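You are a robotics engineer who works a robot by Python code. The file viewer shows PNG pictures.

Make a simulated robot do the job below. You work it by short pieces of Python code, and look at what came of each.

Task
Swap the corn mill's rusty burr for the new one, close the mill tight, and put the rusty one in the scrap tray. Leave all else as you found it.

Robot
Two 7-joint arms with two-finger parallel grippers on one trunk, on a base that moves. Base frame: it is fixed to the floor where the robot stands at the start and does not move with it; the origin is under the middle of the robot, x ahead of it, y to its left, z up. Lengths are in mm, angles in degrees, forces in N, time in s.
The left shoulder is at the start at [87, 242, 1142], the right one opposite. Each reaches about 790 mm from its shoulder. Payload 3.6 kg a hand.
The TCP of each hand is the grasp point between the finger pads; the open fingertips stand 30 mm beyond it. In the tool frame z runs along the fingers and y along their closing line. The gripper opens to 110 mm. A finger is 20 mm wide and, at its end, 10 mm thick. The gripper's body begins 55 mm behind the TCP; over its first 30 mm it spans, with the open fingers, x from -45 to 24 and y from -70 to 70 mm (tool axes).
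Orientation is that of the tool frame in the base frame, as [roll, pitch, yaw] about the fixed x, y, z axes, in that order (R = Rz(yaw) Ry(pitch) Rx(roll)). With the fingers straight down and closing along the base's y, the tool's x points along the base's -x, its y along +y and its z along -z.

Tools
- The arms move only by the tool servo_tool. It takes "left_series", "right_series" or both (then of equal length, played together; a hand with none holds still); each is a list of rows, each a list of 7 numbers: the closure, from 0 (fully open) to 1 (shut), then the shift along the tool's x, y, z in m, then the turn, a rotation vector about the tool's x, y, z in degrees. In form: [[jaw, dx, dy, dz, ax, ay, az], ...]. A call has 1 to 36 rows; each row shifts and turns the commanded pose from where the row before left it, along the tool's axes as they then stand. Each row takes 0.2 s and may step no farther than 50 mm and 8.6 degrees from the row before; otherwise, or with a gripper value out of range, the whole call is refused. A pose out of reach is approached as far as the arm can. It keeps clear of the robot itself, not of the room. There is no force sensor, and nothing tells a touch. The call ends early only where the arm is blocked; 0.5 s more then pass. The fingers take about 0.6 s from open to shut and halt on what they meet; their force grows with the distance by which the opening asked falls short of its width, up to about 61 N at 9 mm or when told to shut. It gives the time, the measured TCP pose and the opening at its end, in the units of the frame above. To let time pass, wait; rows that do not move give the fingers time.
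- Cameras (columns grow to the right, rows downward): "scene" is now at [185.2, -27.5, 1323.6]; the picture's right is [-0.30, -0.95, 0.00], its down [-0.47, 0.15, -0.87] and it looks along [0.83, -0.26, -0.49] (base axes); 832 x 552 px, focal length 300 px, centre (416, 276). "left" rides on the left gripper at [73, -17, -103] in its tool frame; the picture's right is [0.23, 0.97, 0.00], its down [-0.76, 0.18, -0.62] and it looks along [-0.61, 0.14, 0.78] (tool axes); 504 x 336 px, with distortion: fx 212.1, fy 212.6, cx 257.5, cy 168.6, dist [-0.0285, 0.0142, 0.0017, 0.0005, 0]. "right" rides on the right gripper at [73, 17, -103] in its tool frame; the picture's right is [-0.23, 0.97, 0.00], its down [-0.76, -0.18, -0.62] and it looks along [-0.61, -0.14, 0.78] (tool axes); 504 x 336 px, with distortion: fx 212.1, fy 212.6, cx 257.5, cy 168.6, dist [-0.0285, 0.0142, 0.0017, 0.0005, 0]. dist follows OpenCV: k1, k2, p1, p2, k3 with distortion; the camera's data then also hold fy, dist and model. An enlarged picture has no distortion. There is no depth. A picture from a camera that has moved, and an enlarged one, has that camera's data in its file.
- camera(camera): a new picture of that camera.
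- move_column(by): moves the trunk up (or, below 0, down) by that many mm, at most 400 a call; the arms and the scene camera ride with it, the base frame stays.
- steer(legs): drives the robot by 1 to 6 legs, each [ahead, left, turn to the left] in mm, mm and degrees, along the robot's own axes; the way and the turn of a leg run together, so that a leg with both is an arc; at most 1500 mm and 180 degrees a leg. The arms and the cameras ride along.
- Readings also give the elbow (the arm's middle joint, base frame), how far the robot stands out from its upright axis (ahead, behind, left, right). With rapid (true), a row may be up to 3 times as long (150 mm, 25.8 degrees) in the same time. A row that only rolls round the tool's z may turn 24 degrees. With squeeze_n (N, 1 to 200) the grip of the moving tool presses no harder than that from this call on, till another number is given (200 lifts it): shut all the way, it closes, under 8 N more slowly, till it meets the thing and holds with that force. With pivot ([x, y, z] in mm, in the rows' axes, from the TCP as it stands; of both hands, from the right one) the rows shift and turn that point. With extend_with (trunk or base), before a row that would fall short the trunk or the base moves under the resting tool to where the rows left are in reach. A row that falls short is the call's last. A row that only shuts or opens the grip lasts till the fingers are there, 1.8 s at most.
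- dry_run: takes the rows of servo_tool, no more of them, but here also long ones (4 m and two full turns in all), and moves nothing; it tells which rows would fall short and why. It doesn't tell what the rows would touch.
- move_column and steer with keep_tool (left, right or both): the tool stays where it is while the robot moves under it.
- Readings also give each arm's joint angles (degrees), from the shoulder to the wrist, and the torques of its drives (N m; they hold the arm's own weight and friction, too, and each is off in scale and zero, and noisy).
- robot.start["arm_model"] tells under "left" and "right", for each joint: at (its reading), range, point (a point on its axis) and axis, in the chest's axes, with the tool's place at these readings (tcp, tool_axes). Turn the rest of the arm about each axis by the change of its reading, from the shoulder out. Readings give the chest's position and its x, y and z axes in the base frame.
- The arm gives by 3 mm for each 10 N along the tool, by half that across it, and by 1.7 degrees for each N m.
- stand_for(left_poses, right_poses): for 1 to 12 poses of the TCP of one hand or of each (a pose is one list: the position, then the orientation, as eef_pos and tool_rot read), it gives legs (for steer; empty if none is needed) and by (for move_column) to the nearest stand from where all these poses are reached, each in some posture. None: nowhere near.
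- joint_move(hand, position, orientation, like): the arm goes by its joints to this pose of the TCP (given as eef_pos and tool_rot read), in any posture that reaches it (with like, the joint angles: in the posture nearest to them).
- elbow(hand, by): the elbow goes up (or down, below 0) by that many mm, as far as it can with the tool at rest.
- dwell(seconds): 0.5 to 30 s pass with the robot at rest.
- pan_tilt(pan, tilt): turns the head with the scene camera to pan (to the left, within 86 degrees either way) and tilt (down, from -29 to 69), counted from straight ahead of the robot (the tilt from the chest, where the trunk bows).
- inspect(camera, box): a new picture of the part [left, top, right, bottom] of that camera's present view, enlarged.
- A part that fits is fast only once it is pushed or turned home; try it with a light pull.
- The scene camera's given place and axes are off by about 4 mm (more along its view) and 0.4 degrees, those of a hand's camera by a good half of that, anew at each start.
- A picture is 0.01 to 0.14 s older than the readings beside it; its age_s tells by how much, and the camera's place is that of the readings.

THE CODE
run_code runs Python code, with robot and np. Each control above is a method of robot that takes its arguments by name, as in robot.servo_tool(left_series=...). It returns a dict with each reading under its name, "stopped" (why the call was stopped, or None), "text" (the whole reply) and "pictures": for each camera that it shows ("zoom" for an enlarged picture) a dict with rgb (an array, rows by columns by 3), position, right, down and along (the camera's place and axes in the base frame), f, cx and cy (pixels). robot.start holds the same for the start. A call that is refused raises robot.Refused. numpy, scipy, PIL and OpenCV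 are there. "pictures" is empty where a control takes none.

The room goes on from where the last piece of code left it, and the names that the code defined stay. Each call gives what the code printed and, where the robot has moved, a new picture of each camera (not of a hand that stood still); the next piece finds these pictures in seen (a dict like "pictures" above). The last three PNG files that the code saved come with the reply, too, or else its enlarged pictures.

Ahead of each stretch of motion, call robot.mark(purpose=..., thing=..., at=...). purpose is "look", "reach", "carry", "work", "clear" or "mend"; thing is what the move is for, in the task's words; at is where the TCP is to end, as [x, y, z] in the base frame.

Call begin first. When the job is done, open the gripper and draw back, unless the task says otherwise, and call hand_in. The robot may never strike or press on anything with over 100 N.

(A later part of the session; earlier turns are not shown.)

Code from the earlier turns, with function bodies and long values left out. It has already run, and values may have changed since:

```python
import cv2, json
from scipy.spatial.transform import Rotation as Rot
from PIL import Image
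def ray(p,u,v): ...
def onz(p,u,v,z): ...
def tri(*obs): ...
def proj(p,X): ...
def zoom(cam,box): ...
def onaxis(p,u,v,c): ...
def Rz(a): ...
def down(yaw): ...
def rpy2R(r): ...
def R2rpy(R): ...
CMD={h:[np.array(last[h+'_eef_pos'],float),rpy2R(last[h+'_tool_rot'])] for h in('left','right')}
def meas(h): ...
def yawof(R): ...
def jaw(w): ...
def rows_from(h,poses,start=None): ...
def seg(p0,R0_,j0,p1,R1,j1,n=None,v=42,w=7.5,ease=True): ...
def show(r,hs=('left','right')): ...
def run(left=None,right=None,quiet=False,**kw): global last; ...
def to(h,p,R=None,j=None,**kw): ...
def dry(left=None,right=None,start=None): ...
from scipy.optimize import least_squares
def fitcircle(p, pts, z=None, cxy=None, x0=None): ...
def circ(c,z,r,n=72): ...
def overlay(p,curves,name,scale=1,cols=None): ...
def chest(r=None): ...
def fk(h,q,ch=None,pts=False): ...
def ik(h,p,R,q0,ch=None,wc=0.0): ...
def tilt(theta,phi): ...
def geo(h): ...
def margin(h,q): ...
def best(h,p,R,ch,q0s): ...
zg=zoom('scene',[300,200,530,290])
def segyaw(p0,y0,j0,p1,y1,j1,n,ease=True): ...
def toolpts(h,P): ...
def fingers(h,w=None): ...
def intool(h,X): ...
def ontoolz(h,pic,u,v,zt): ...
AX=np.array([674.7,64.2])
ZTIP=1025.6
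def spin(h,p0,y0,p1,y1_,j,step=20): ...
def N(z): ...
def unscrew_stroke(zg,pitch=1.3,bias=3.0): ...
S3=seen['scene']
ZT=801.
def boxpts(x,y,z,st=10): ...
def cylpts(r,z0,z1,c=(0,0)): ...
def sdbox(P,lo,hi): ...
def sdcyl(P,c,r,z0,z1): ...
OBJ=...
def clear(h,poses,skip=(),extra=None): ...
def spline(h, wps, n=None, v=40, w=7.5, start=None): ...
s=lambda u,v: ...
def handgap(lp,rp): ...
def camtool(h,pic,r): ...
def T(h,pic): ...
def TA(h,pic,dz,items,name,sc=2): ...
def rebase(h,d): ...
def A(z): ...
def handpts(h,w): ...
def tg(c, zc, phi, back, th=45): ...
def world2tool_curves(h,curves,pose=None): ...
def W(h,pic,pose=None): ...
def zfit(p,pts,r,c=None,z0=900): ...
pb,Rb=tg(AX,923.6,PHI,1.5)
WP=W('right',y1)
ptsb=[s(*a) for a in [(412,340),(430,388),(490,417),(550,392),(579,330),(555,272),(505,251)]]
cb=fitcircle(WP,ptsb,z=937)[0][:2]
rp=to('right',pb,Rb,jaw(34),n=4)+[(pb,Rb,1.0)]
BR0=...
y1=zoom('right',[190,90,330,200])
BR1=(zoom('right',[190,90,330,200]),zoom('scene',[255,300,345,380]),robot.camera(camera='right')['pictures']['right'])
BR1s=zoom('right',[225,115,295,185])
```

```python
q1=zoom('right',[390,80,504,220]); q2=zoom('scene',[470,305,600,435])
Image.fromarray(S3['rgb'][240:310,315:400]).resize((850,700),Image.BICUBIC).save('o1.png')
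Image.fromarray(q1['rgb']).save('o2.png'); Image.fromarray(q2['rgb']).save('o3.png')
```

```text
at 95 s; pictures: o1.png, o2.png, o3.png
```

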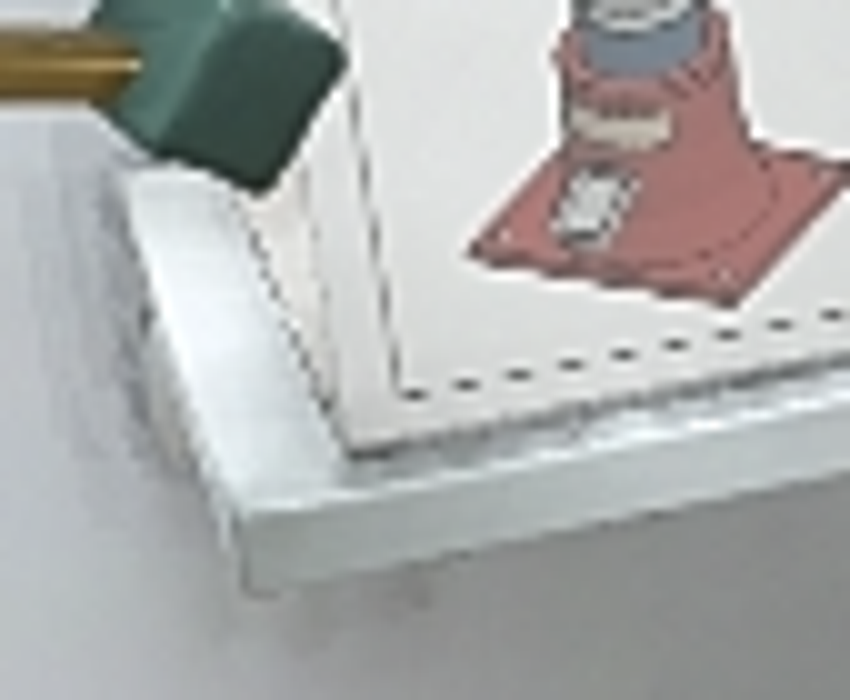

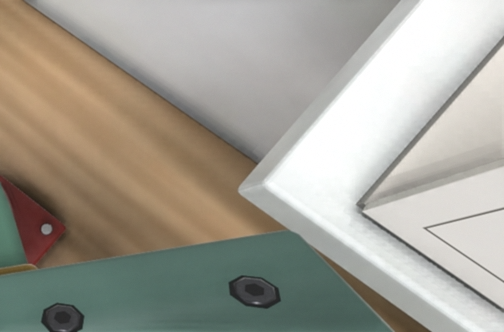

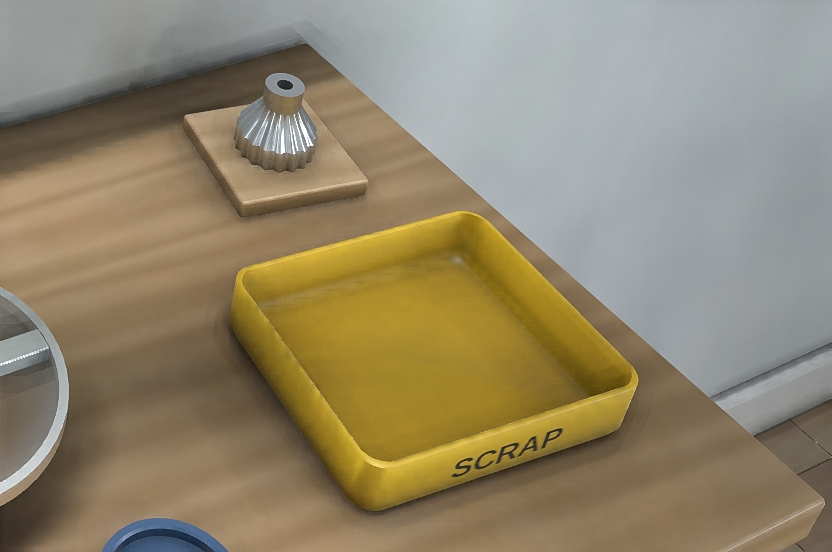

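```python
WQ=W('right',q1)
lt=tri((WQ,262,185),(S3,315+24.2-.5,240+51.3-.5)); lb=tri((WQ,240,191),(S3,315+24.5-.5,240+59.3-.5)); print(lt,lb)
print('FR top',onz(zg,779,210,lt[0][2]+3),'FL',onz(zg,80,323,lt[0][2]+3))
print('table corner',onz(q2,824,502,ZT),onz(q2,308,43,ZT))
print('tray bottom front-left',onz(q2,375,511,ZT),'rim',[onz(q2,u,v,833) for u,v in [(236,270),(468,209),(640,375),(375,468)]])
print('board',onz(q2,240,216,ZT),[onz(q2,u,v,811) for u,v in [(240,204),(183,117),(367,183)]])
for zb_ in (809,811,813):
    print(zb_,fitcircle(q2,[(235,143),(248,162),(278,172),(305,167),(316,150)],z=zb_)[0],onz(q2,285,84,zb_+45.8))
```

```text
(array([ 738.2,  -12.4, 1073.1]), [0.5, 0.5]) (array([ 739.4,  -12.2, 1058.1]), [1.7, 1.7])
FR top [ 763.7 -457.6 1076.1] FL [ 724.7  -11.6 1076.1]
table corner [ 542.2 -505.7  801. ] [ 909.  -476.4  801. ]
tray bottom front-left [ 598.7 -311.3  801. ] rim [array([ 716.8, -305.4,  833. ]), array([ 717.8, -446.7,  833. ]), array([ 603.5, -451.4,  833. ]), array([ 599. , -304.8,  833. ])]
board [ 778.  -347.8  801. ] [array([ 777.5, -346.1,  811. ]), array([ 854.8, -351.4,  811. ]), array([ 770.6, -424.8,  811. ])]
809 [ 817.2 -392.9   23.8] [ 817.8 -393.   854.8]
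811 [ 815.3 -391.4   23.7] [ 815.7 -391.3  856.8]
813 [ 813.3 -389.9   23.6] [ 813.6 -389.7  858.8]
at 95 s; pictures: none, as the robot has not moved
```

```python
RW=Rz(4.6)
def wallframe(P): return (P-np.array([738,-12,0]))@RW
OBJ['ledge']=lambda P:sdbox(wallframe(P),(-3,-455,1056),(150,2,1075))
OBJ['poster']=lambda P:sdbox(wallframe(P),(10,-440,1070),(150,-10,1400))
OBJ['wall']=lambda P:135-wallframe(P)[:,0]
del OBJ['burr']
def traysd(P):
    o=sdbox(P,(597,-453,ZT),(720,-303,834)); i=sdbox(P,(602,-448,804),(715,-308,900)); return np.maximum(o,-i)
OBJ['tray']=traysd
NB=np.array([815.5,-391.3]); OBJ['board']=lambda P:sdbox(P,(770,-430,ZT),(856,-345,811))
OBJ['new']=lambda P:np.minimum(sdcyl(P,NB,11.2,811,857),sdcyl(P,NB,24,811,826))
burrpts=(np.concatenate([circ(AX,891.4,23.6),circ(AX,905,23.6),circ(AX,937,11)])-pb)@Rb
SCR=np.array([660.,-375.]); ps,Rs=tg(SCR,923.6-891.4+803.5,35,1.5)
p0=CMD['right'][0]
rp=spline('right',[(p0+[-8,-60,4],Rb,1),(ps+[0,110,135],tilt(45,43),1),(ps+[0,8,55],Rs,1),(ps+[0,0,7],Rs,1)])
clear('right',rp,extra=burrpts); clear('right',[(ps,Rs,jaw(44))])
d=robot.dry_run(right_series=rows_from('right',rp)); print(d['text'],len(rp))
if 'every row' in d['text']:
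    robot.mark(purpose='carry',thing='rusty burr (to the scrap tray)',at=list(ps))
    r=run(right=rp)
    y1=zoom('right',[150,20,370,200]); y2=zoom('scene',[470,305,600,435])
```

```text
right clearance<35: {'Xshaft': (10.1, 0), 'Xtray': (6.5, 15), 'Ftray': (27.9, 15), 'Xtable': (9.5, 15)}
right clearance<35: {'Ftable': (34.7, 0), 'Ftray': (20.9, 0)}
every row is in reach 16
t 98.5 stopped None
right [ 650.2 -384.2  869.6] rot [179.8, -44.9, 35.3] yaw -144.7 w 20.6 cmd [ 649.6 -382.3  871. ] -145.0
   q [76.9, 83.9, -89.0, 103.4, -83.0, 30.3, -38.7] tq [11.09, 6.38, 8.5, 0.4, 0.17, -0.67, 0.07] elb [276.9, -527.9, 1112.2]
chest [204.5, 20.7, 1143.4] base [134.5, 20.1, -0.1]
at 99 s; pictures: scene, right, 184_zoom.png, 185_zoom.png
```

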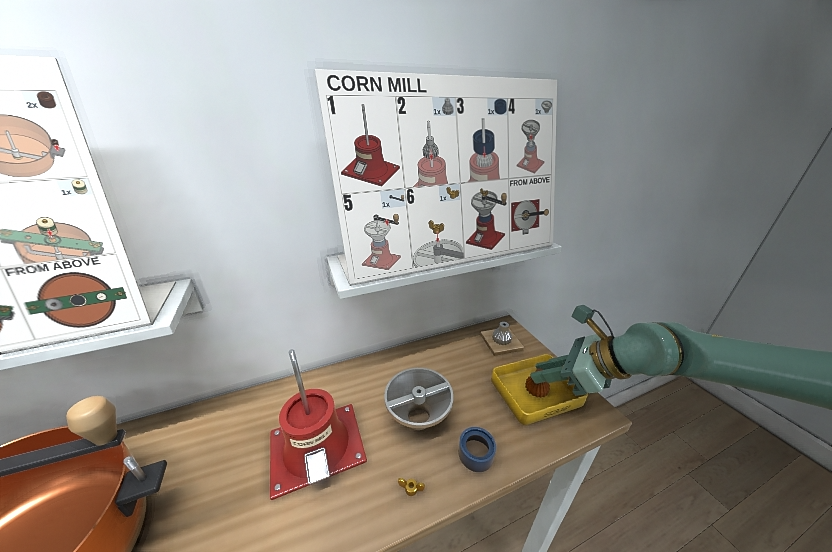

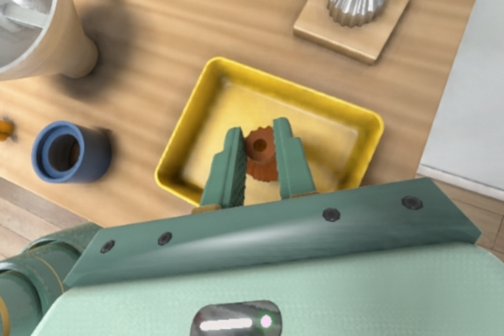

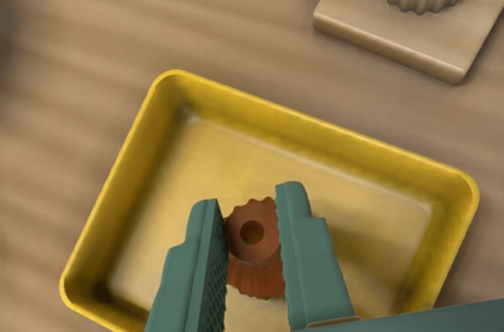

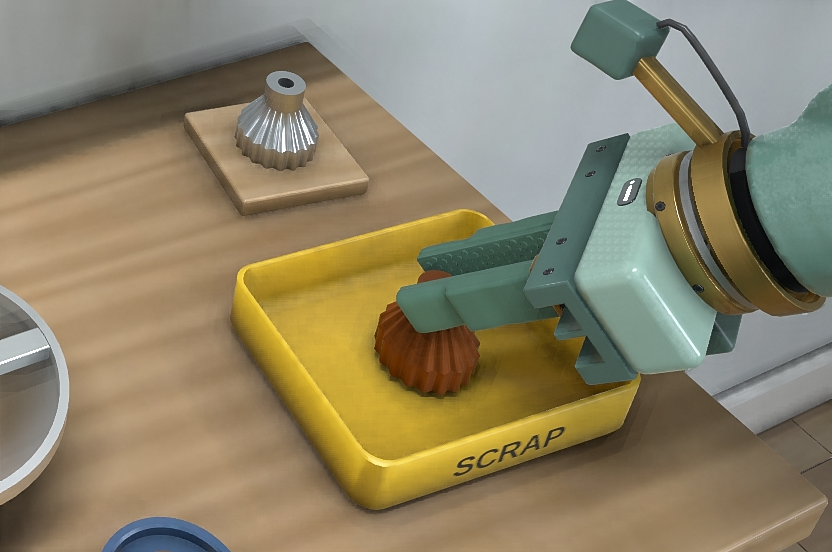

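```python
r=run(right=to('right',ps+[0,0,-0.5],n=2))
y2=zoom('scene',[505,360,580,410]); y1=zoom('right',[285,0,425,80])
```

```text
t 99.2 stopped None
right [ 649.8 -383.3  862.9] rot [179.9, -45.0, 35.1] yaw -144.9 w 20.6 cmd [ 649.6 -382.3  863.5] -145.0
   q [76.2, 83.4, -89.2, 102.8, -82.1, 29.3, -39.3] tq [9.66, 6.37, 7.81, 0.08, 0.09, -0.55, 0.02] elb [278.6, -525.6, 1114.1]
chest [204.5, 20.8, 1143.4] base [134.5, 20.1, -0.1]
at 99 s; pictures: scene, right, 188_zoom.png, 189_zoom.png
```

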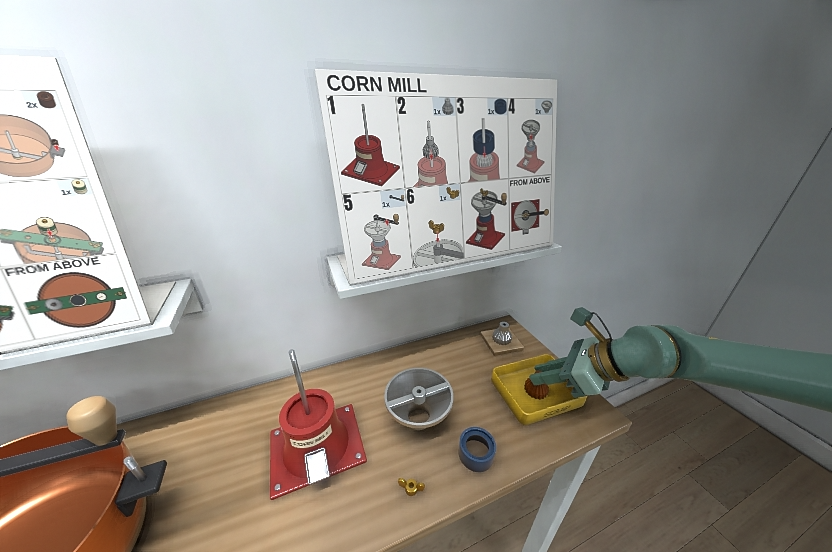

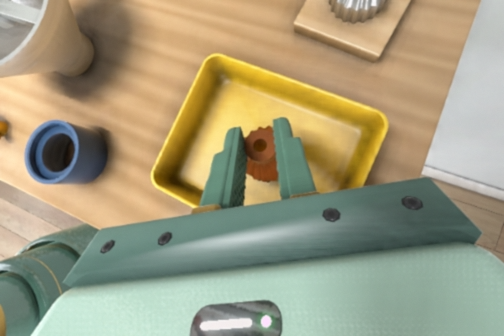

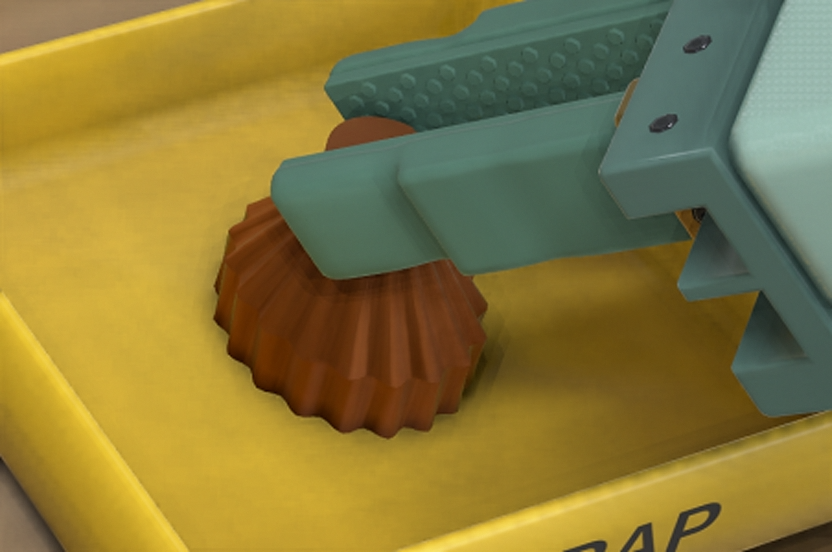

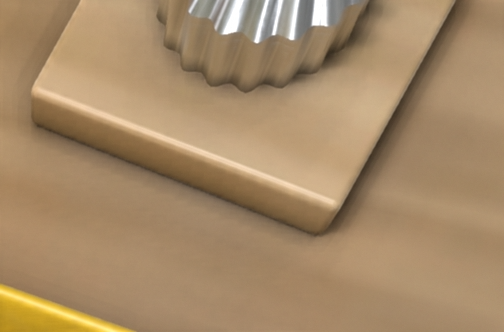

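```python
OBJ['rusty']=lambda P:np.minimum(sdcyl(P,SCR,11.2,803,850),sdcyl(P,SCR,24,803,820))
PHN=18
pn,Rn=tg(NB,811+32.2,PHN,1.5); dirn=np.array([np.cos(np.radians(PHN)),np.sin(np.radians(PHN)),0]); pren=pn-dirn*26+[0,0,8]
p0=CMD['right'][0]
rp=[(p0,Rs,jaw(44))]
rp+=spline('right',[(p0+[2,0,30],Rs,jaw(44)),((p0+pren)/2+[0,-8,24],tilt(45,26),jaw(44)),(pren,Rn,jaw(44))],start=rp[-1],n=8)
clear('right',rp); clear('right',[(pn,Rn,jaw(40))])
d=robot.dry_run(right_series=rows_from('right',rp+[(pn,Rn,1)])); print(d['text'],len(rp))
if 'every row' in d['text']:
    robot.mark(purpose='reach',thing='new burr (after letting the rusty one go)',at=list(pn))
    r=run(right=rp)
    y1=zoom('right',[190,50,330,160]); y2=zoom('scene',[472,300,552,365])
    overlay(W('right',y1),[circ(NB,856.8,11.1),circ(NB,856.8,4.6),circ(NB,824.8,23.5)],'o1.png',2); Image.fromarray(y2['rgb']).save('o2.png')
```

```text
right clearance<35: {'Ftable': (34.2, 0), 'Ftray': (20.4, 0), 'Frusty': (10.9, 0), 'Bledge': (7.1, 7), 'Fnew': (15.5, 8), 'Bposter': (24.9, 8)}
right clearance<35: {'Fboard': (32.2, 0), 'Fnew': (8.9, 0), 'Bledge': (18.6, 0), 'Bposter': (32.6, 0)}
every row is in reach 9
t 101.7 stopped None
right [ 779.1 -403.6  879.8] rot [179.9, -45.3, 18.1] yaw -161.9 w 43.8 cmd [ 778.7 -403.2  879.5] -162.0
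   q [84.5, 64.5, -90.3, 79.6, -99.6, 33.5, -13.0] tq [14.48, 3.66, 7.56, -0.7, -0.05, -0.53, 0.07] elb [378.3, -489.2, 1100.8]
chest [204.7, 20.2, 1145.5] base [134.5, 20.1, -0.1]
at 102 s; pictures: scene, right, o1.png, o2.png
```

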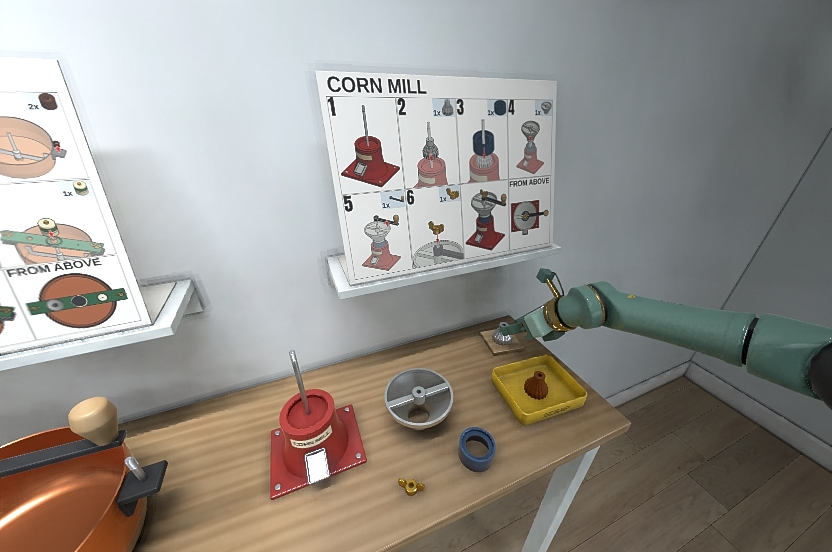

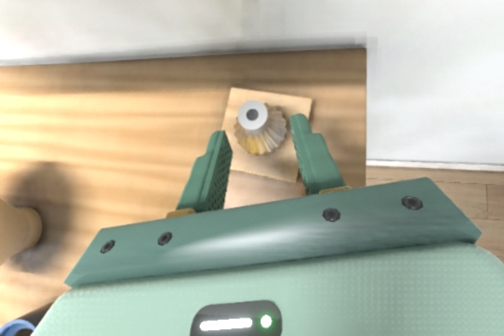

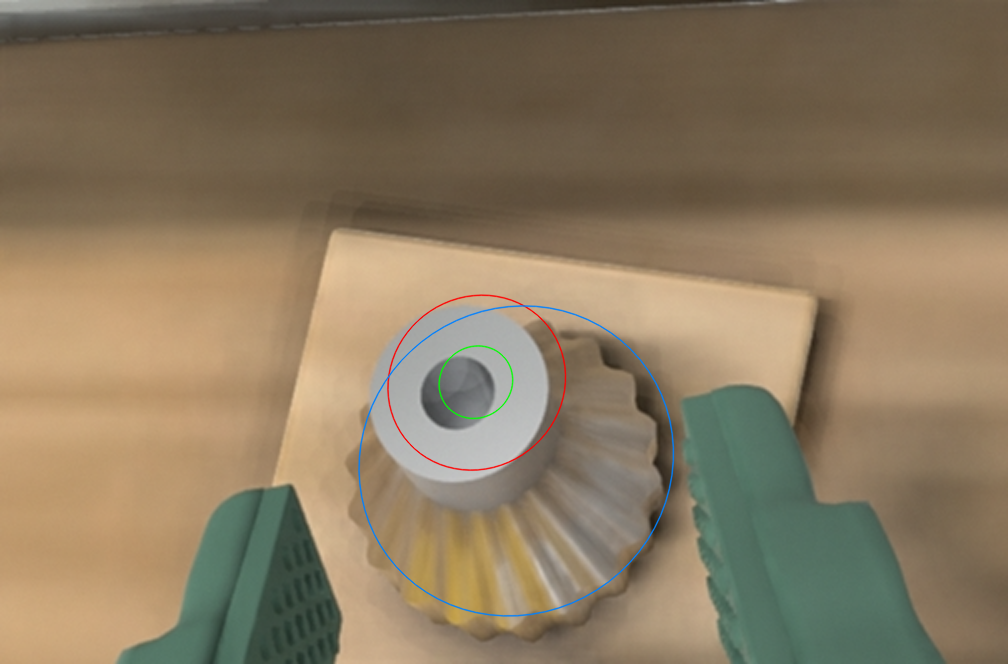

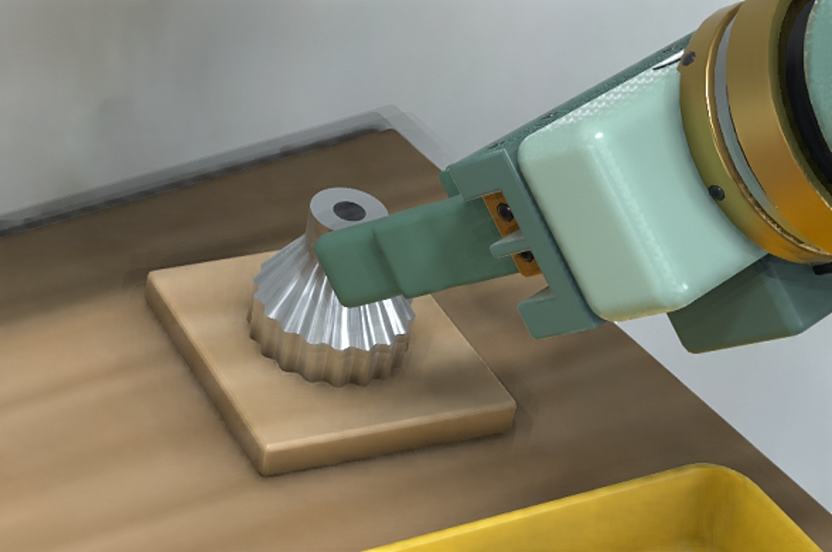

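```python
WP=W('right',y1)
X,e=tri((WP,*s(458,392)),(y2,349,211)); print(X,e)
ptsn=[s(*a) for a in [(370,395),(388,452),(450,481),(520,455),(549,385),(525,325),(462,305),(395,335)]]
for z in (855,857,859): print(z,fitcircle(WP,ptsn,z=z),onz(WP,*s(458,392),z),onz(y2,349,211,z))
# same measure on the rusty burr held in the hand (pose pb, top at 937)
WB=W('right',BR1s,(pb,Rb)); print('rusty',fitcircle(WB,[(186,105),(215,77),(255,68),(295,78),(312,97),(200,200),(240,220),(285,214),(320,180)],z=937),onz(WB,252,144,937))
p_,R_=CMD['right']
overlay(y2,[np.array([[-10,k*23.5,-10],[-10,k*23.5,30],[10,k*23.5,30],[10,k*23.5,-10]])@R_.T+p_ for k in(1,-1)]+[np.array([[-10,k*32,10],[-10,k*32,30],[10,k*32,30],[10,k*32,10]])@R_.T+p_ for k in(1,-1)]+[circ(X,X[2],11.1)],'o1.png')
```

```text
[ 813.4 -389.7  858.6] [0.0, 0.0]
855 (array([ 814.6, -388.9,   11.4]), np.float64(0.23045041732342675)) [ 814.6 -388.8  855. ] [ 817.1 -392.6  855. ]
857 (array([ 813.9, -389.4,   11.3]), np.float64(0.22738632432585248)) [ 813.9 -389.3  857. ] [ 815. -391.  857.]
859 (array([ 813.2, -389.9,   11.1]), np.float64(0.22432223135548135)) [ 813.2 -389.8  859. ] [ 812.9 -389.3  859. ]
rusty (array([674.7,  63.6,  11.2]), np.float64(0.2896843029324643)) [674.7  63.5 937. ]
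at 102 s; pictures: o1.png
```

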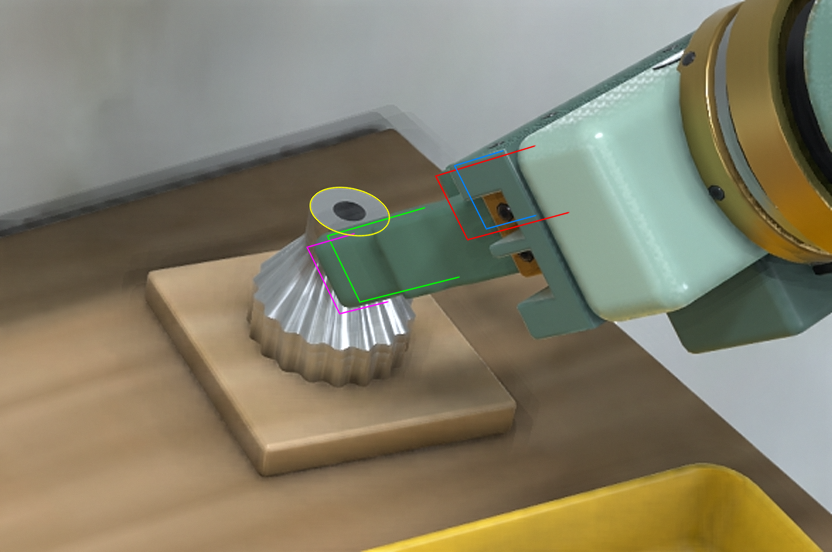

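```python
NB=np.array([813.5,-389.6]); NTOP=858.3
pn,Rn=tg(NB,NTOP-13.4,PHN,1.5)
rp=spline('right',[(pn-dirn*8+[0,0,2],Rn,jaw(38)),(pn,Rn,jaw(34))],n=4)+[(pn,Rn,1.0)]
clear('right',rp)
r=run(right=rp,squeeze_n=55)
NB0=zoom('right',[225,115,295,185]); y2=zoom('scene',[472,300,552,365])
```

```text
right clearance<35: {'Fnew': (-1.1, 4), 'Bledge': (12.3, 0), 'Bposter': (26.3, 0), 'Fboard': (33.9, 4)}
t 103.3 stopped None
right [ 802.7 -393.7  873.7] rot [179.9, -45.1, 18.0] yaw -162.0 w 20.5 cmd [ 801.5 -393.5  873.2] -162.0
   q [84.1, 59.4, -89.5, 73.2, -97.7, 34.0, -15.8] tq [14.99, 4.79, 6.96, -0.52, -0.06, -0.56, 0.11] elb [396.5, -475.7, 1089.0]
chest [204.5, 20.4, 1145.6] base [134.5, 20.1, -0.1]
at 103 s; pictures: scene, right, 197_zoom.png, 198_zoom.png
```

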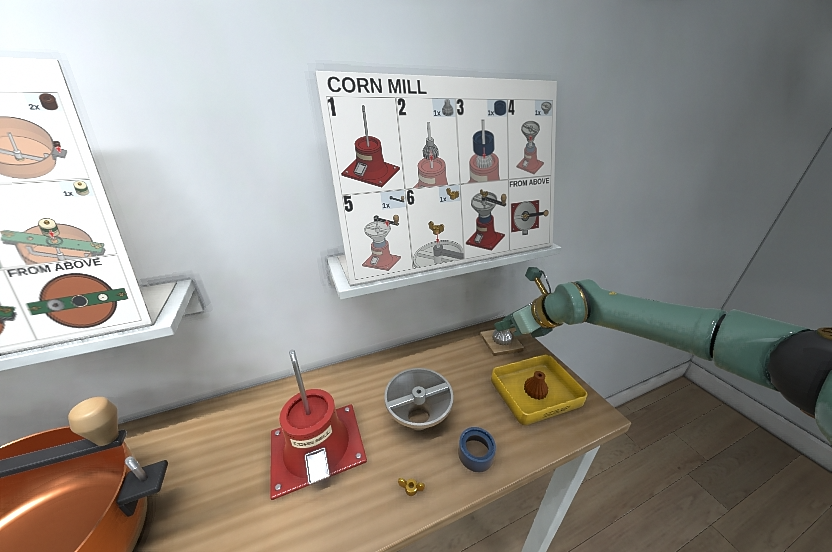

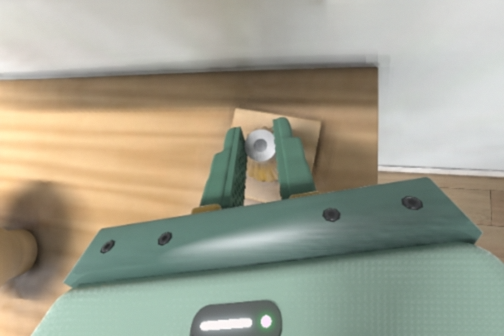

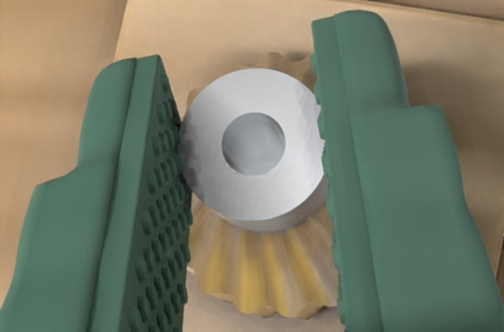

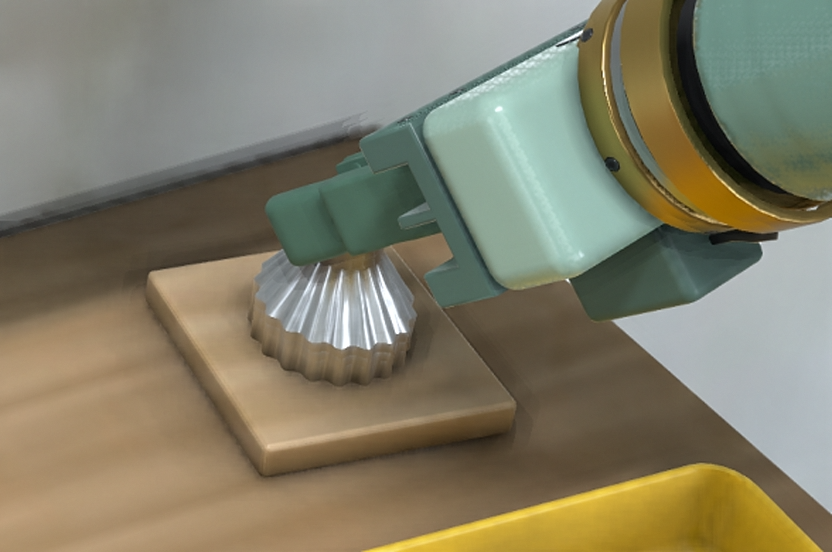

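```python
del OBJ['new']
topb=pb+[0,0,142]
rp=[(pn+[0,0,5],Rn,1.0)]
rp+=spline('right',[(pn-dirn*28+[0,0,9],Rn,1),(pn-dirn*62+[0,8,26],Rn,1),([700,-340,975],tilt(45,28),1),([665,-130,1080],tilt(45,47),1),(topb+[-3,-30,10],Rb,1),(topb,Rb,1)],start=rp[-1],v=36)
clear('right',rp,extra=burrpts)
d=robot.dry_run(right_series=rows_from('right',rp)); print(d['text'],len(rp))
```

```text
right clearance<35: {'Bledge': (7.6, 2), 'Bposter': (23.9, 1), 'Xtable': (16.7, 0), 'Xboard': (6.7, 0), 'Xtray': (11.7, 3), 'Xshaft': (15.4, 19)}
every row is in reach 21
at 103 s; pictures: scene
```

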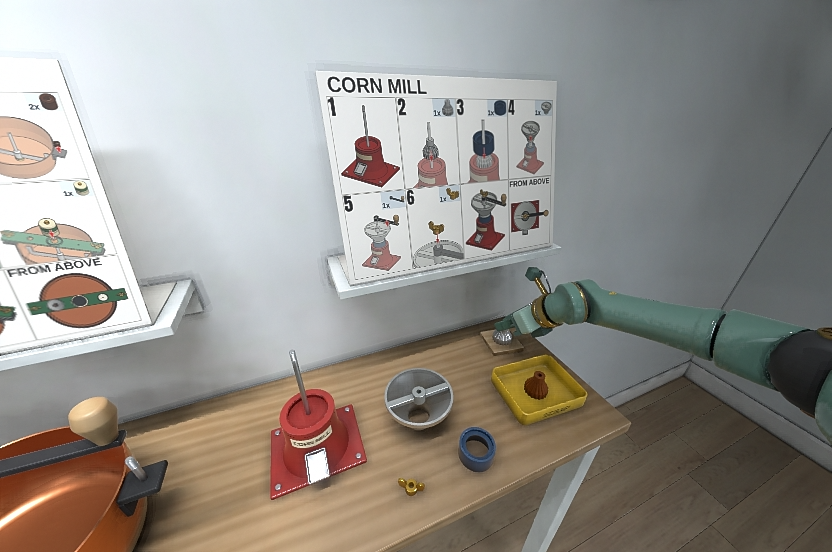

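```python
rp=[(pn+[0,0,4.5],Rn,1.0),(pn-dirn*16+[0,0,5.5],Rn,1.0),(pn-dirn*40+[0,0,8],Rn,1.0)]
rp+=spline('right',[(pn-dirn*62+[0,8,32],Rn,1),([700,-340,975],tilt(45,28),1),([665,-130,1080],tilt(45,47),1),(topb+[-3,-30,10],Rb,1),(topb,Rb,1)],start=rp[-1],v=36)
clear('right',rp,extra=burrpts)
d=robot.dry_run(right_series=rows_from('right',rp)); print(d['text'],len(rp))
for a in rp[:7]: print(a[0],round(float(OBJ['ledge'](handpts('right',20)[1]@a[1].T+a[0]).min())),round(float(OBJ['tray'](burrpts@a[1].T+a[0]).min())))
```

```text
right clearance<35: {'Bledge': (11.0, 2), 'Bposter': (25.4, 1), 'Xtable': (16.2, 0), 'Xboard': (6.2, 0), 'Xtray': (18.4, 3), 'Xshaft': (15.6, 19)}
every row is in reach 21
[ 801.5 -393.5  877.7] 12 70
[ 786.3 -398.5  878.7] 11 55
[ 763.4 -405.9  881.2] 11 32
[ 749.9 -405.4  896. ] 17 18
[ 736.8 -402.8  913.1] 29 19
[ 723.5 -390.3  932.6] 38 38
[ 710.9 -368.1  953.4] 46 59
at 103 s; pictures: scene
```

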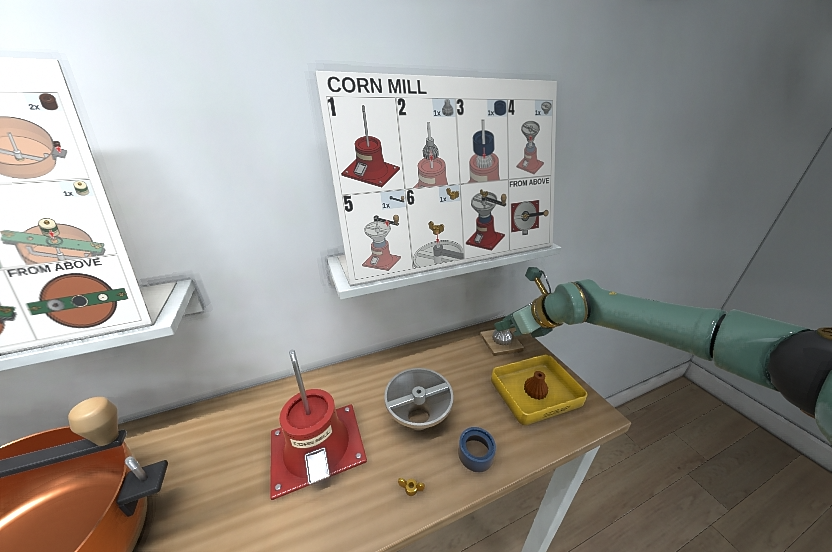

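```python
robot.mark(purpose='carry',thing='new burr (over the shaft)',at=list(topb))
r=run(right=rp)
NB1=(zoom('right',[190,90,330,200]),zoom('scene',[255,300,345,380]),robot.camera(camera='right')['pictures']['right']); NB1s=zoom('right',[225,115,295,185])
def blend(a,b,name,sc=1):
    A_=cv2.cvtColor(a['rgb'],cv2.COLOR_RGB2GRAY);B_=cv2.cvtColor(b['rgb'],cv2.COLOR_RGB2GRAY)
    im=np.stack([A_,B_,B_],-1)
    Image.fromarray(cv2.resize(im,None,fx=sc,fy=sc,interpolation=cv2.INTER_CUBIC)).save(name)
blend(BR1[0],NB1[0],'o1.png',2); blend(BR1[1],NB1[1],'o2.png'); Image.fromarray(NB1[1]['rgb']).save('o3.png')
```

```text
t 108.0 stopped None
right [ 667.6   55.3 1091.1] rot [-180.0, -44.8, 54.8] yaw -125.2 w 20.5 cmd [ 667.4   53.8 1093.9] -125.0
   q [110.3, 25.7, -85.5, 104.8, -118.5, 65.6, 12.7] tq [16.54, 1.25, 9.13, -1.54, -0.52, -0.99, 0.06] elb [513.8, -330.9, 1193.1]
chest [204.0, 20.7, 1146.1] base [134.5, 20.1, -0.1]
at 108 s; pictures: scene, right, o1.png, o2.png, o3.png
```

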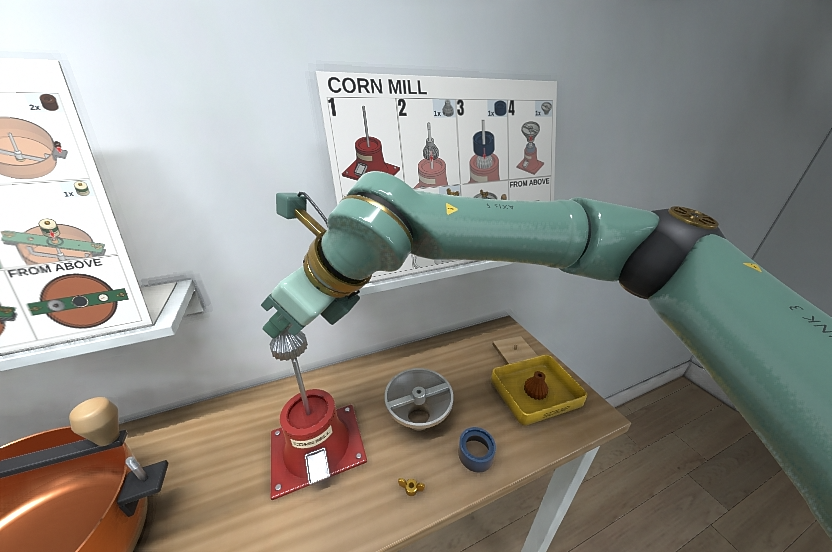

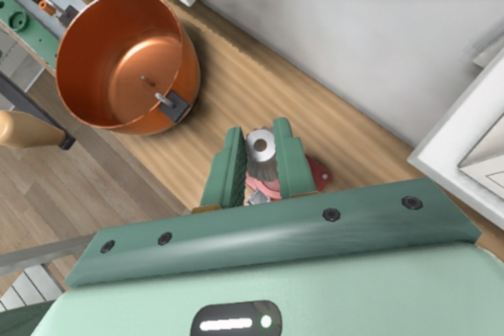

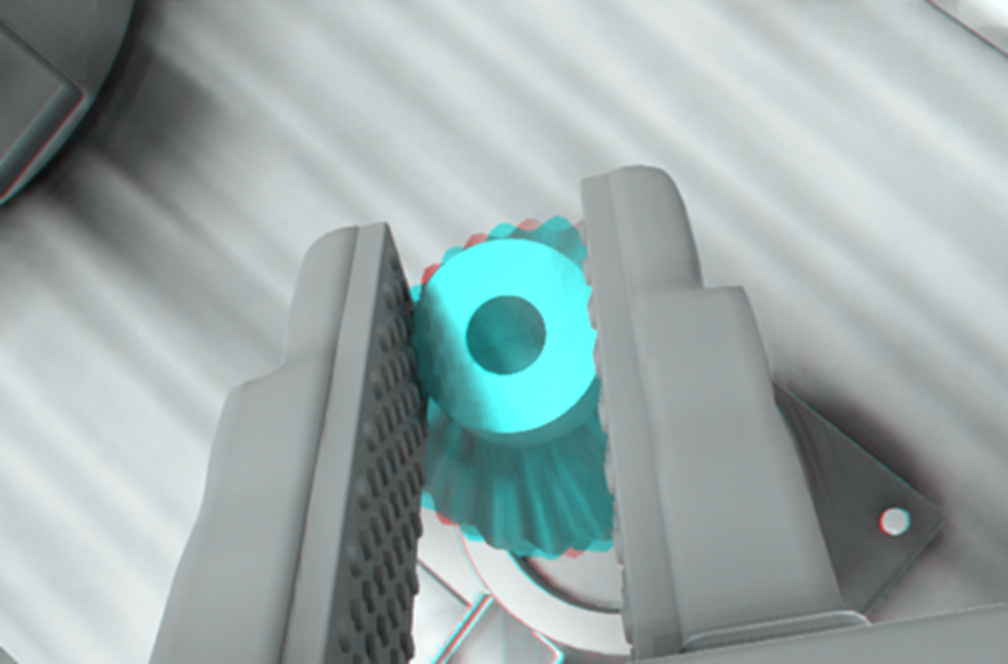

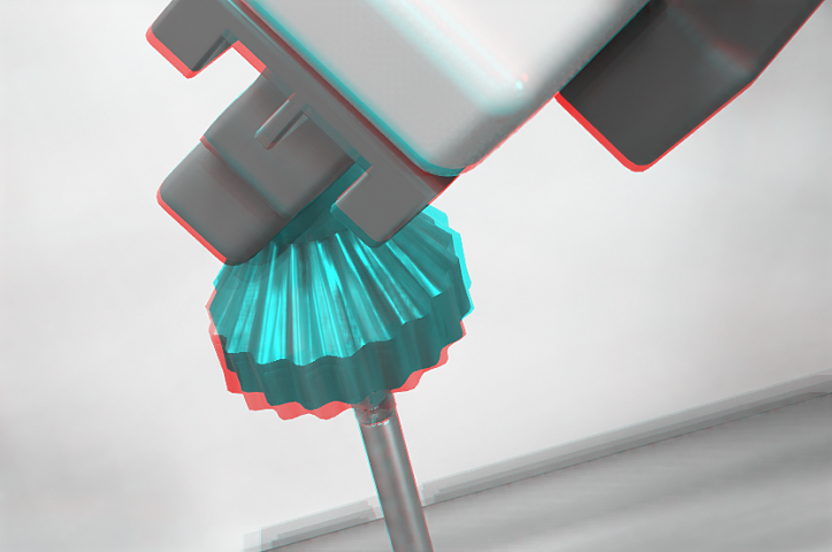

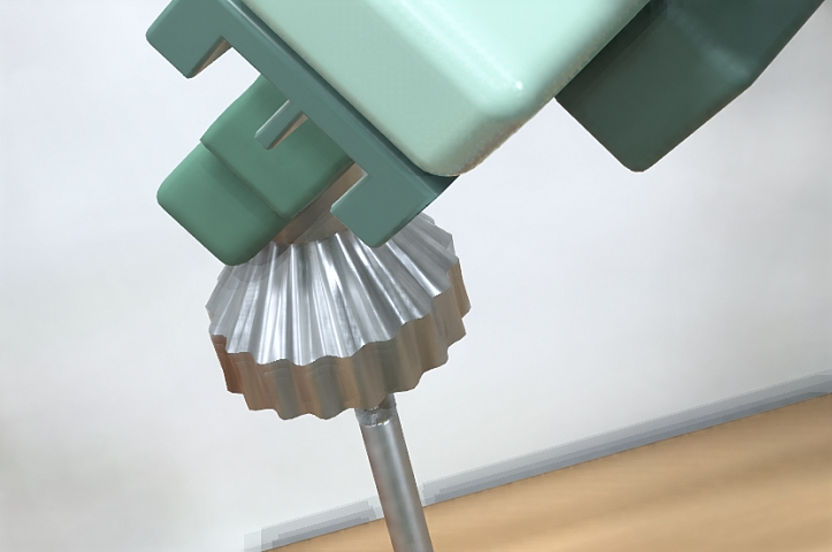

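```python
def lk(a,b,pts,win=15):
    A_=cv2.cvtColor(a['rgb'],cv2.COLOR_RGB2GRAY);B_=cv2.cvtColor(b['rgb'],cv2.COLOR_RGB2GRAY)
    p=np.array(pts,np.float32).reshape(-1,1,2)
    q,st,er=cv2.calcOpticalFlowPyrLK(A_,B_,p,None,winSize=(win,win),maxLevel=2,criteria=(3,50,0.001)); return q.reshape(-1,2)
pose0=(topb,Rb); Wa=W('right',BR1[2],pose0)
feat=[((409,159),1058),((436,160),1075),((325,176),811),((328,183),809),((174,92),903),((190,106),903),((176,123),903),((158,95),925),((143,76),810),((45,12),810),((20,20),810),((245,199),860),((270,198),860)]
P3=np.array([onz(Wa,u,v,z) for (u,v),z in feat]); uv1=lk(BR1[2],NB1[2],[f[0] for f in feat],11)
print((uv1-np.array([f[0] for f in feat])).round(2).tolist())
ref=topb+Rb@((np.array([*AX,891.4])-pb)@Rb)  # burr's lower centre
def posed(x):
    Q=Rot.from_rotvec(x[3:],degrees=True).as_matrix(); return (ref+x[:3]+Q@(topb-ref),Q@Rb)
sol=least_squares(lambda x:np.r_[(proj(W('right',BR1[2],posed(x)),P3)-uv1).ravel(),0.05*x[:3],0.3*x[3:]],np.zeros(6),loss='soft_l1',f_scale=0.2); np.set_printoptions(precision=2); print(sol.x,np.abs(sol.fun).max())
print('scene shift hand',lk(BR1[1],NB1[1],[(232,258),(163,190),(381,238),(190,68)],21)-np.array([(232,258),(163,190),(381,238),(190,68)]),'shaft',lk(BR1[1],NB1[1],[(375,420),(425,505)],31)-np.array([(375,420),(425,505)]))
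for d_ in np.eye(3): print(d_,proj(NB1[1],ref+d_)-proj(NB1[1],ref))
q2=zoom('scene',[470,305,600,435])
```

```text
[[2.38, 0.01], [-1.31, -3.44], [0.45, -0.08], [0.88, 0.15], [0.4, 0.07], [-0.05, 0.57], [0.31, 0.28], [0.41, 0.45], [-0.07, 0.34], [-1.12, 0.32], [-0.56, 0.66], [0.23, -0.03], [0.44, -0.2]]
[-0.98  0.85  0.51 -0.09 -0.11 -0.15] 2.9536103769574993
scene shift hand [[ 89.53 100.26]
 [ -3.37   4.62]
 [-34.11 374.5 ]
 [ -5.83   6.8 ]] shaft [[1.75 0.96]
 [1.51 0.22]]
[1. 0. 0.] [[ 0.24 -3.28]]
[0. 1. 0.] [[-5.27  1.03]]
[0. 0. 1.] [[-1.01 -3.75]]
at 108 s; pictures: 210_zoom.png
```

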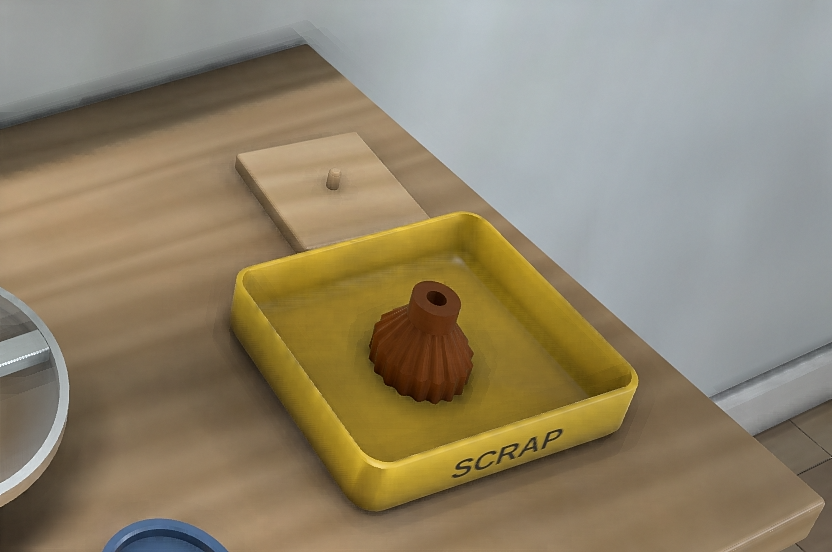

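```python
np.set_printoptions(precision=1)
print('peg',onz(q2,333,187,812.5),'corners',onz(q2,236,155,812.5),onz(q2,358,132,812.5))
pic=NB1[1]
sh=[onaxis(pic,*uv,AX) for uv in [(378,422),(412,548)]]; print('shaft',sh)
for z in (1030,1031.5,1033):
    print(z,'new',fitcircle(pic,[(228,390),(250,409),(287,418),(331,418),(375,408),(411,388),(444,362),(465,334)],z=z))
pic=BR1[1]
print('shaft',[onaxis(pic,*uv,AX) for uv in [(376,421),(410,548)]])
for z in (1031.5,1033):
    print(z,'rusty',fitcircle(pic,[(243,392),(268,404),(307,409),(355,404),(399,388),(437,364),(461,335),(473,308)],z=z))
zz_=zoom('scene',[268,335,318,370])
```

```text
peg [ 772.7 -403.5  812.5] corners [ 813.3 -364.3  812.5] [ 809.3 -445.3  812.5]
shaft [array([ 674.7,   64.3, 1006.9]), array([674.7,  64.3, 969.6])]
1030 new (array([676.4,  65.8,  23.6]), np.float64(0.46996763960131105))
1031.5 new (array([674.5,  65.5,  23.5]), np.float64(0.4675690295858068))
1033 new (array([672.7,  65.1,  23.4]), np.float64(0.4651704196538837))
shaft [array([ 674.6,   64.6, 1006.9]), array([674.6,  64.7, 969.4])]
1031.5 rusty (array([676.6,  64.7,  23.5]), np.float64(0.25498990279108824))
1033 rusty (array([674.8,  64.3,  23.4]), np.float64(0.25367912544777127))
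at 108 s; pictures: 211_zoom.png
```

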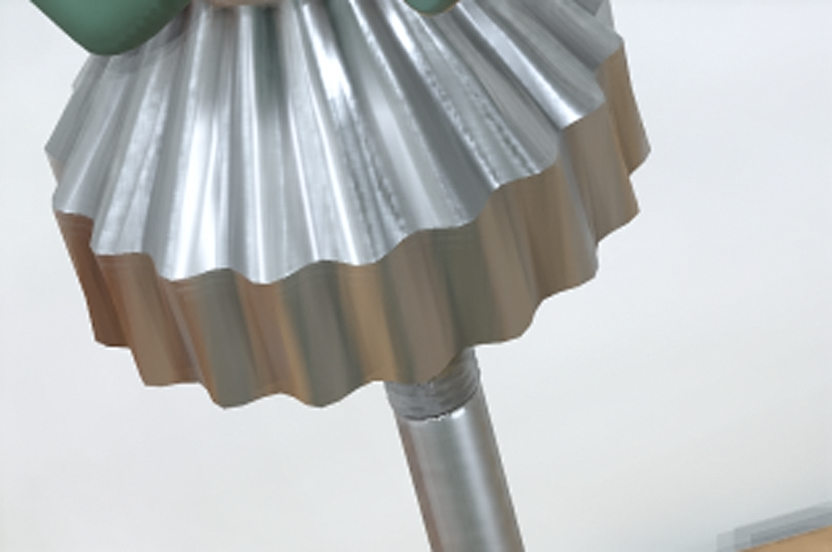

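```python
rebase('right',[-0.9,1.0,0])
robot.mark(purpose='carry',thing='new burr (on to the shaft)',at=list(pb))
rp=[(topb+[0,0,-2],Rb,1.0)]+seg(topb+[0,0,-2],Rb,1,topb+[0,0,-18],Rb,1,n=5,ease=False)
r=run(right=rp)
y2=zoom('scene',[255,300,345,380]); y1=zoom('right',[225,115,295,185])
```

```text
t 109.5 stopped None
right [ 668.1   54.7 1075.2] rot [-180.0, -44.9, 54.9] yaw -125.1 w 20.5 cmd [ 667.4   53.8 1075.9] -125.0
   q [108.3, 26.1, -86.4, 105.5, -120.4, 64.2, 13.6] tq [16.83, 1.66, 9.32, -1.86, -0.5, -1.03, -0.02] elb [513.0, -334.8, 1181.3]
chest [203.7, 20.8, 1146.1] base [134.5, 20.1, -0.1]
at 110 s; pictures: scene, right, 213_zoom.png, 214_zoom.png
```

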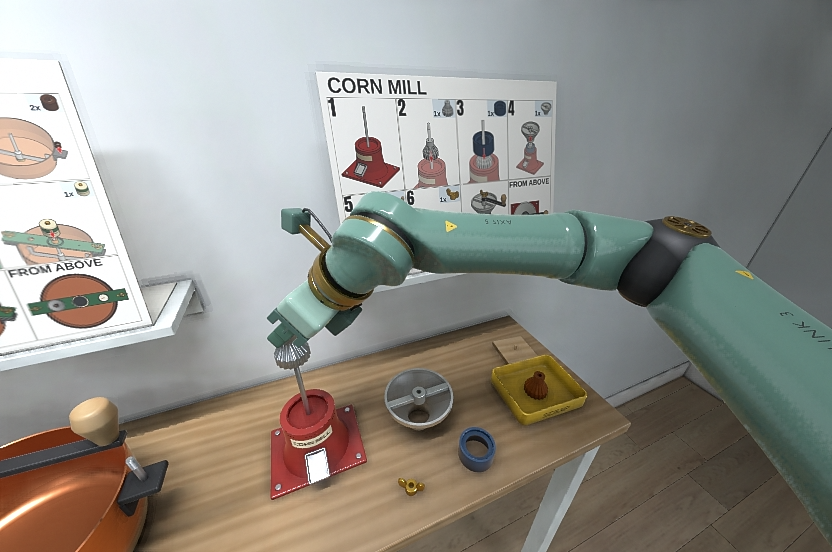

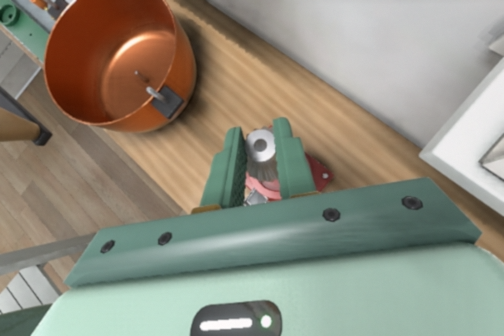

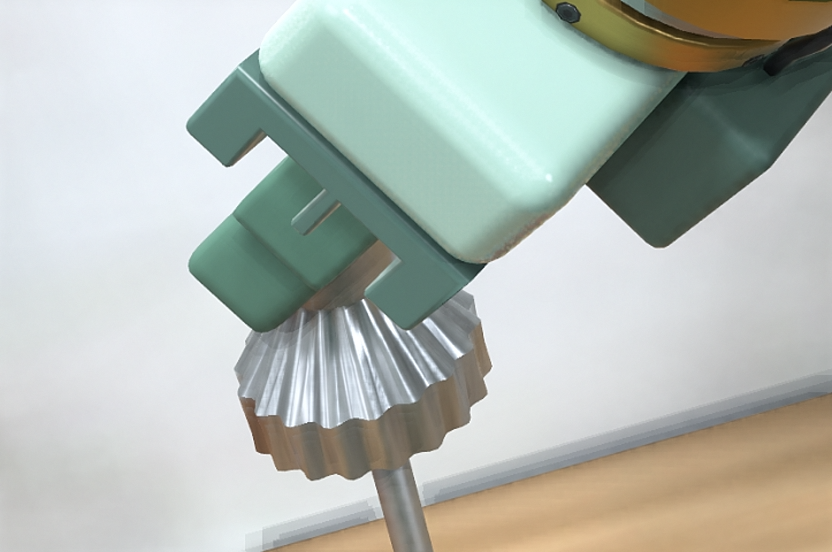

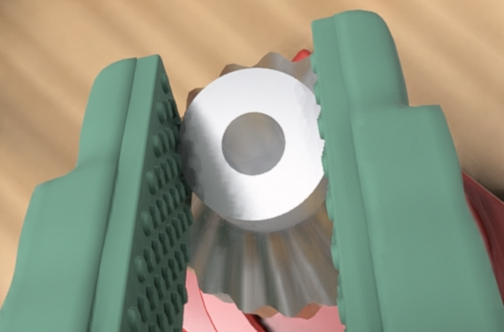

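```python
rp=to('right',pb+[0,0,6],n=9); rp+=seg(rp[-1][0],Rb,1,pb+[0,0,-2],Rb,1,n=2,ease=False)
r=run(right=rp)
y1=zoom('right',[190,90,330,200]); y2=zoom('scene',[255,340,365,450])
blend(BR0[0],y1,'o1.png',2); blend(BR0[1],y2,'o2.png'); Image.fromarray(y2['rgb']).save('o3.png')
```

```text
t 112.0 stopped None
right [668.6  53.6 953.1] rot [179.7, -45.2, 55.2] yaw -124.8 w 20.5 cmd [667.4  53.8 949.9] -125.0
   q [95.1, 26.4, -92.9, 106.4, -135.7, 54.5, 21.5] tq [11.9, 1.51, 4.67, -0.89, -0.15, 0.4, 0.06] elb [515.8, -335.7, 1109.7]
chest [203.1, 19.4, 1144.3] base [134.5, 20.1, -0.1]
at 112 s; pictures: scene, right, o1.png, o2.png, o3.png
```

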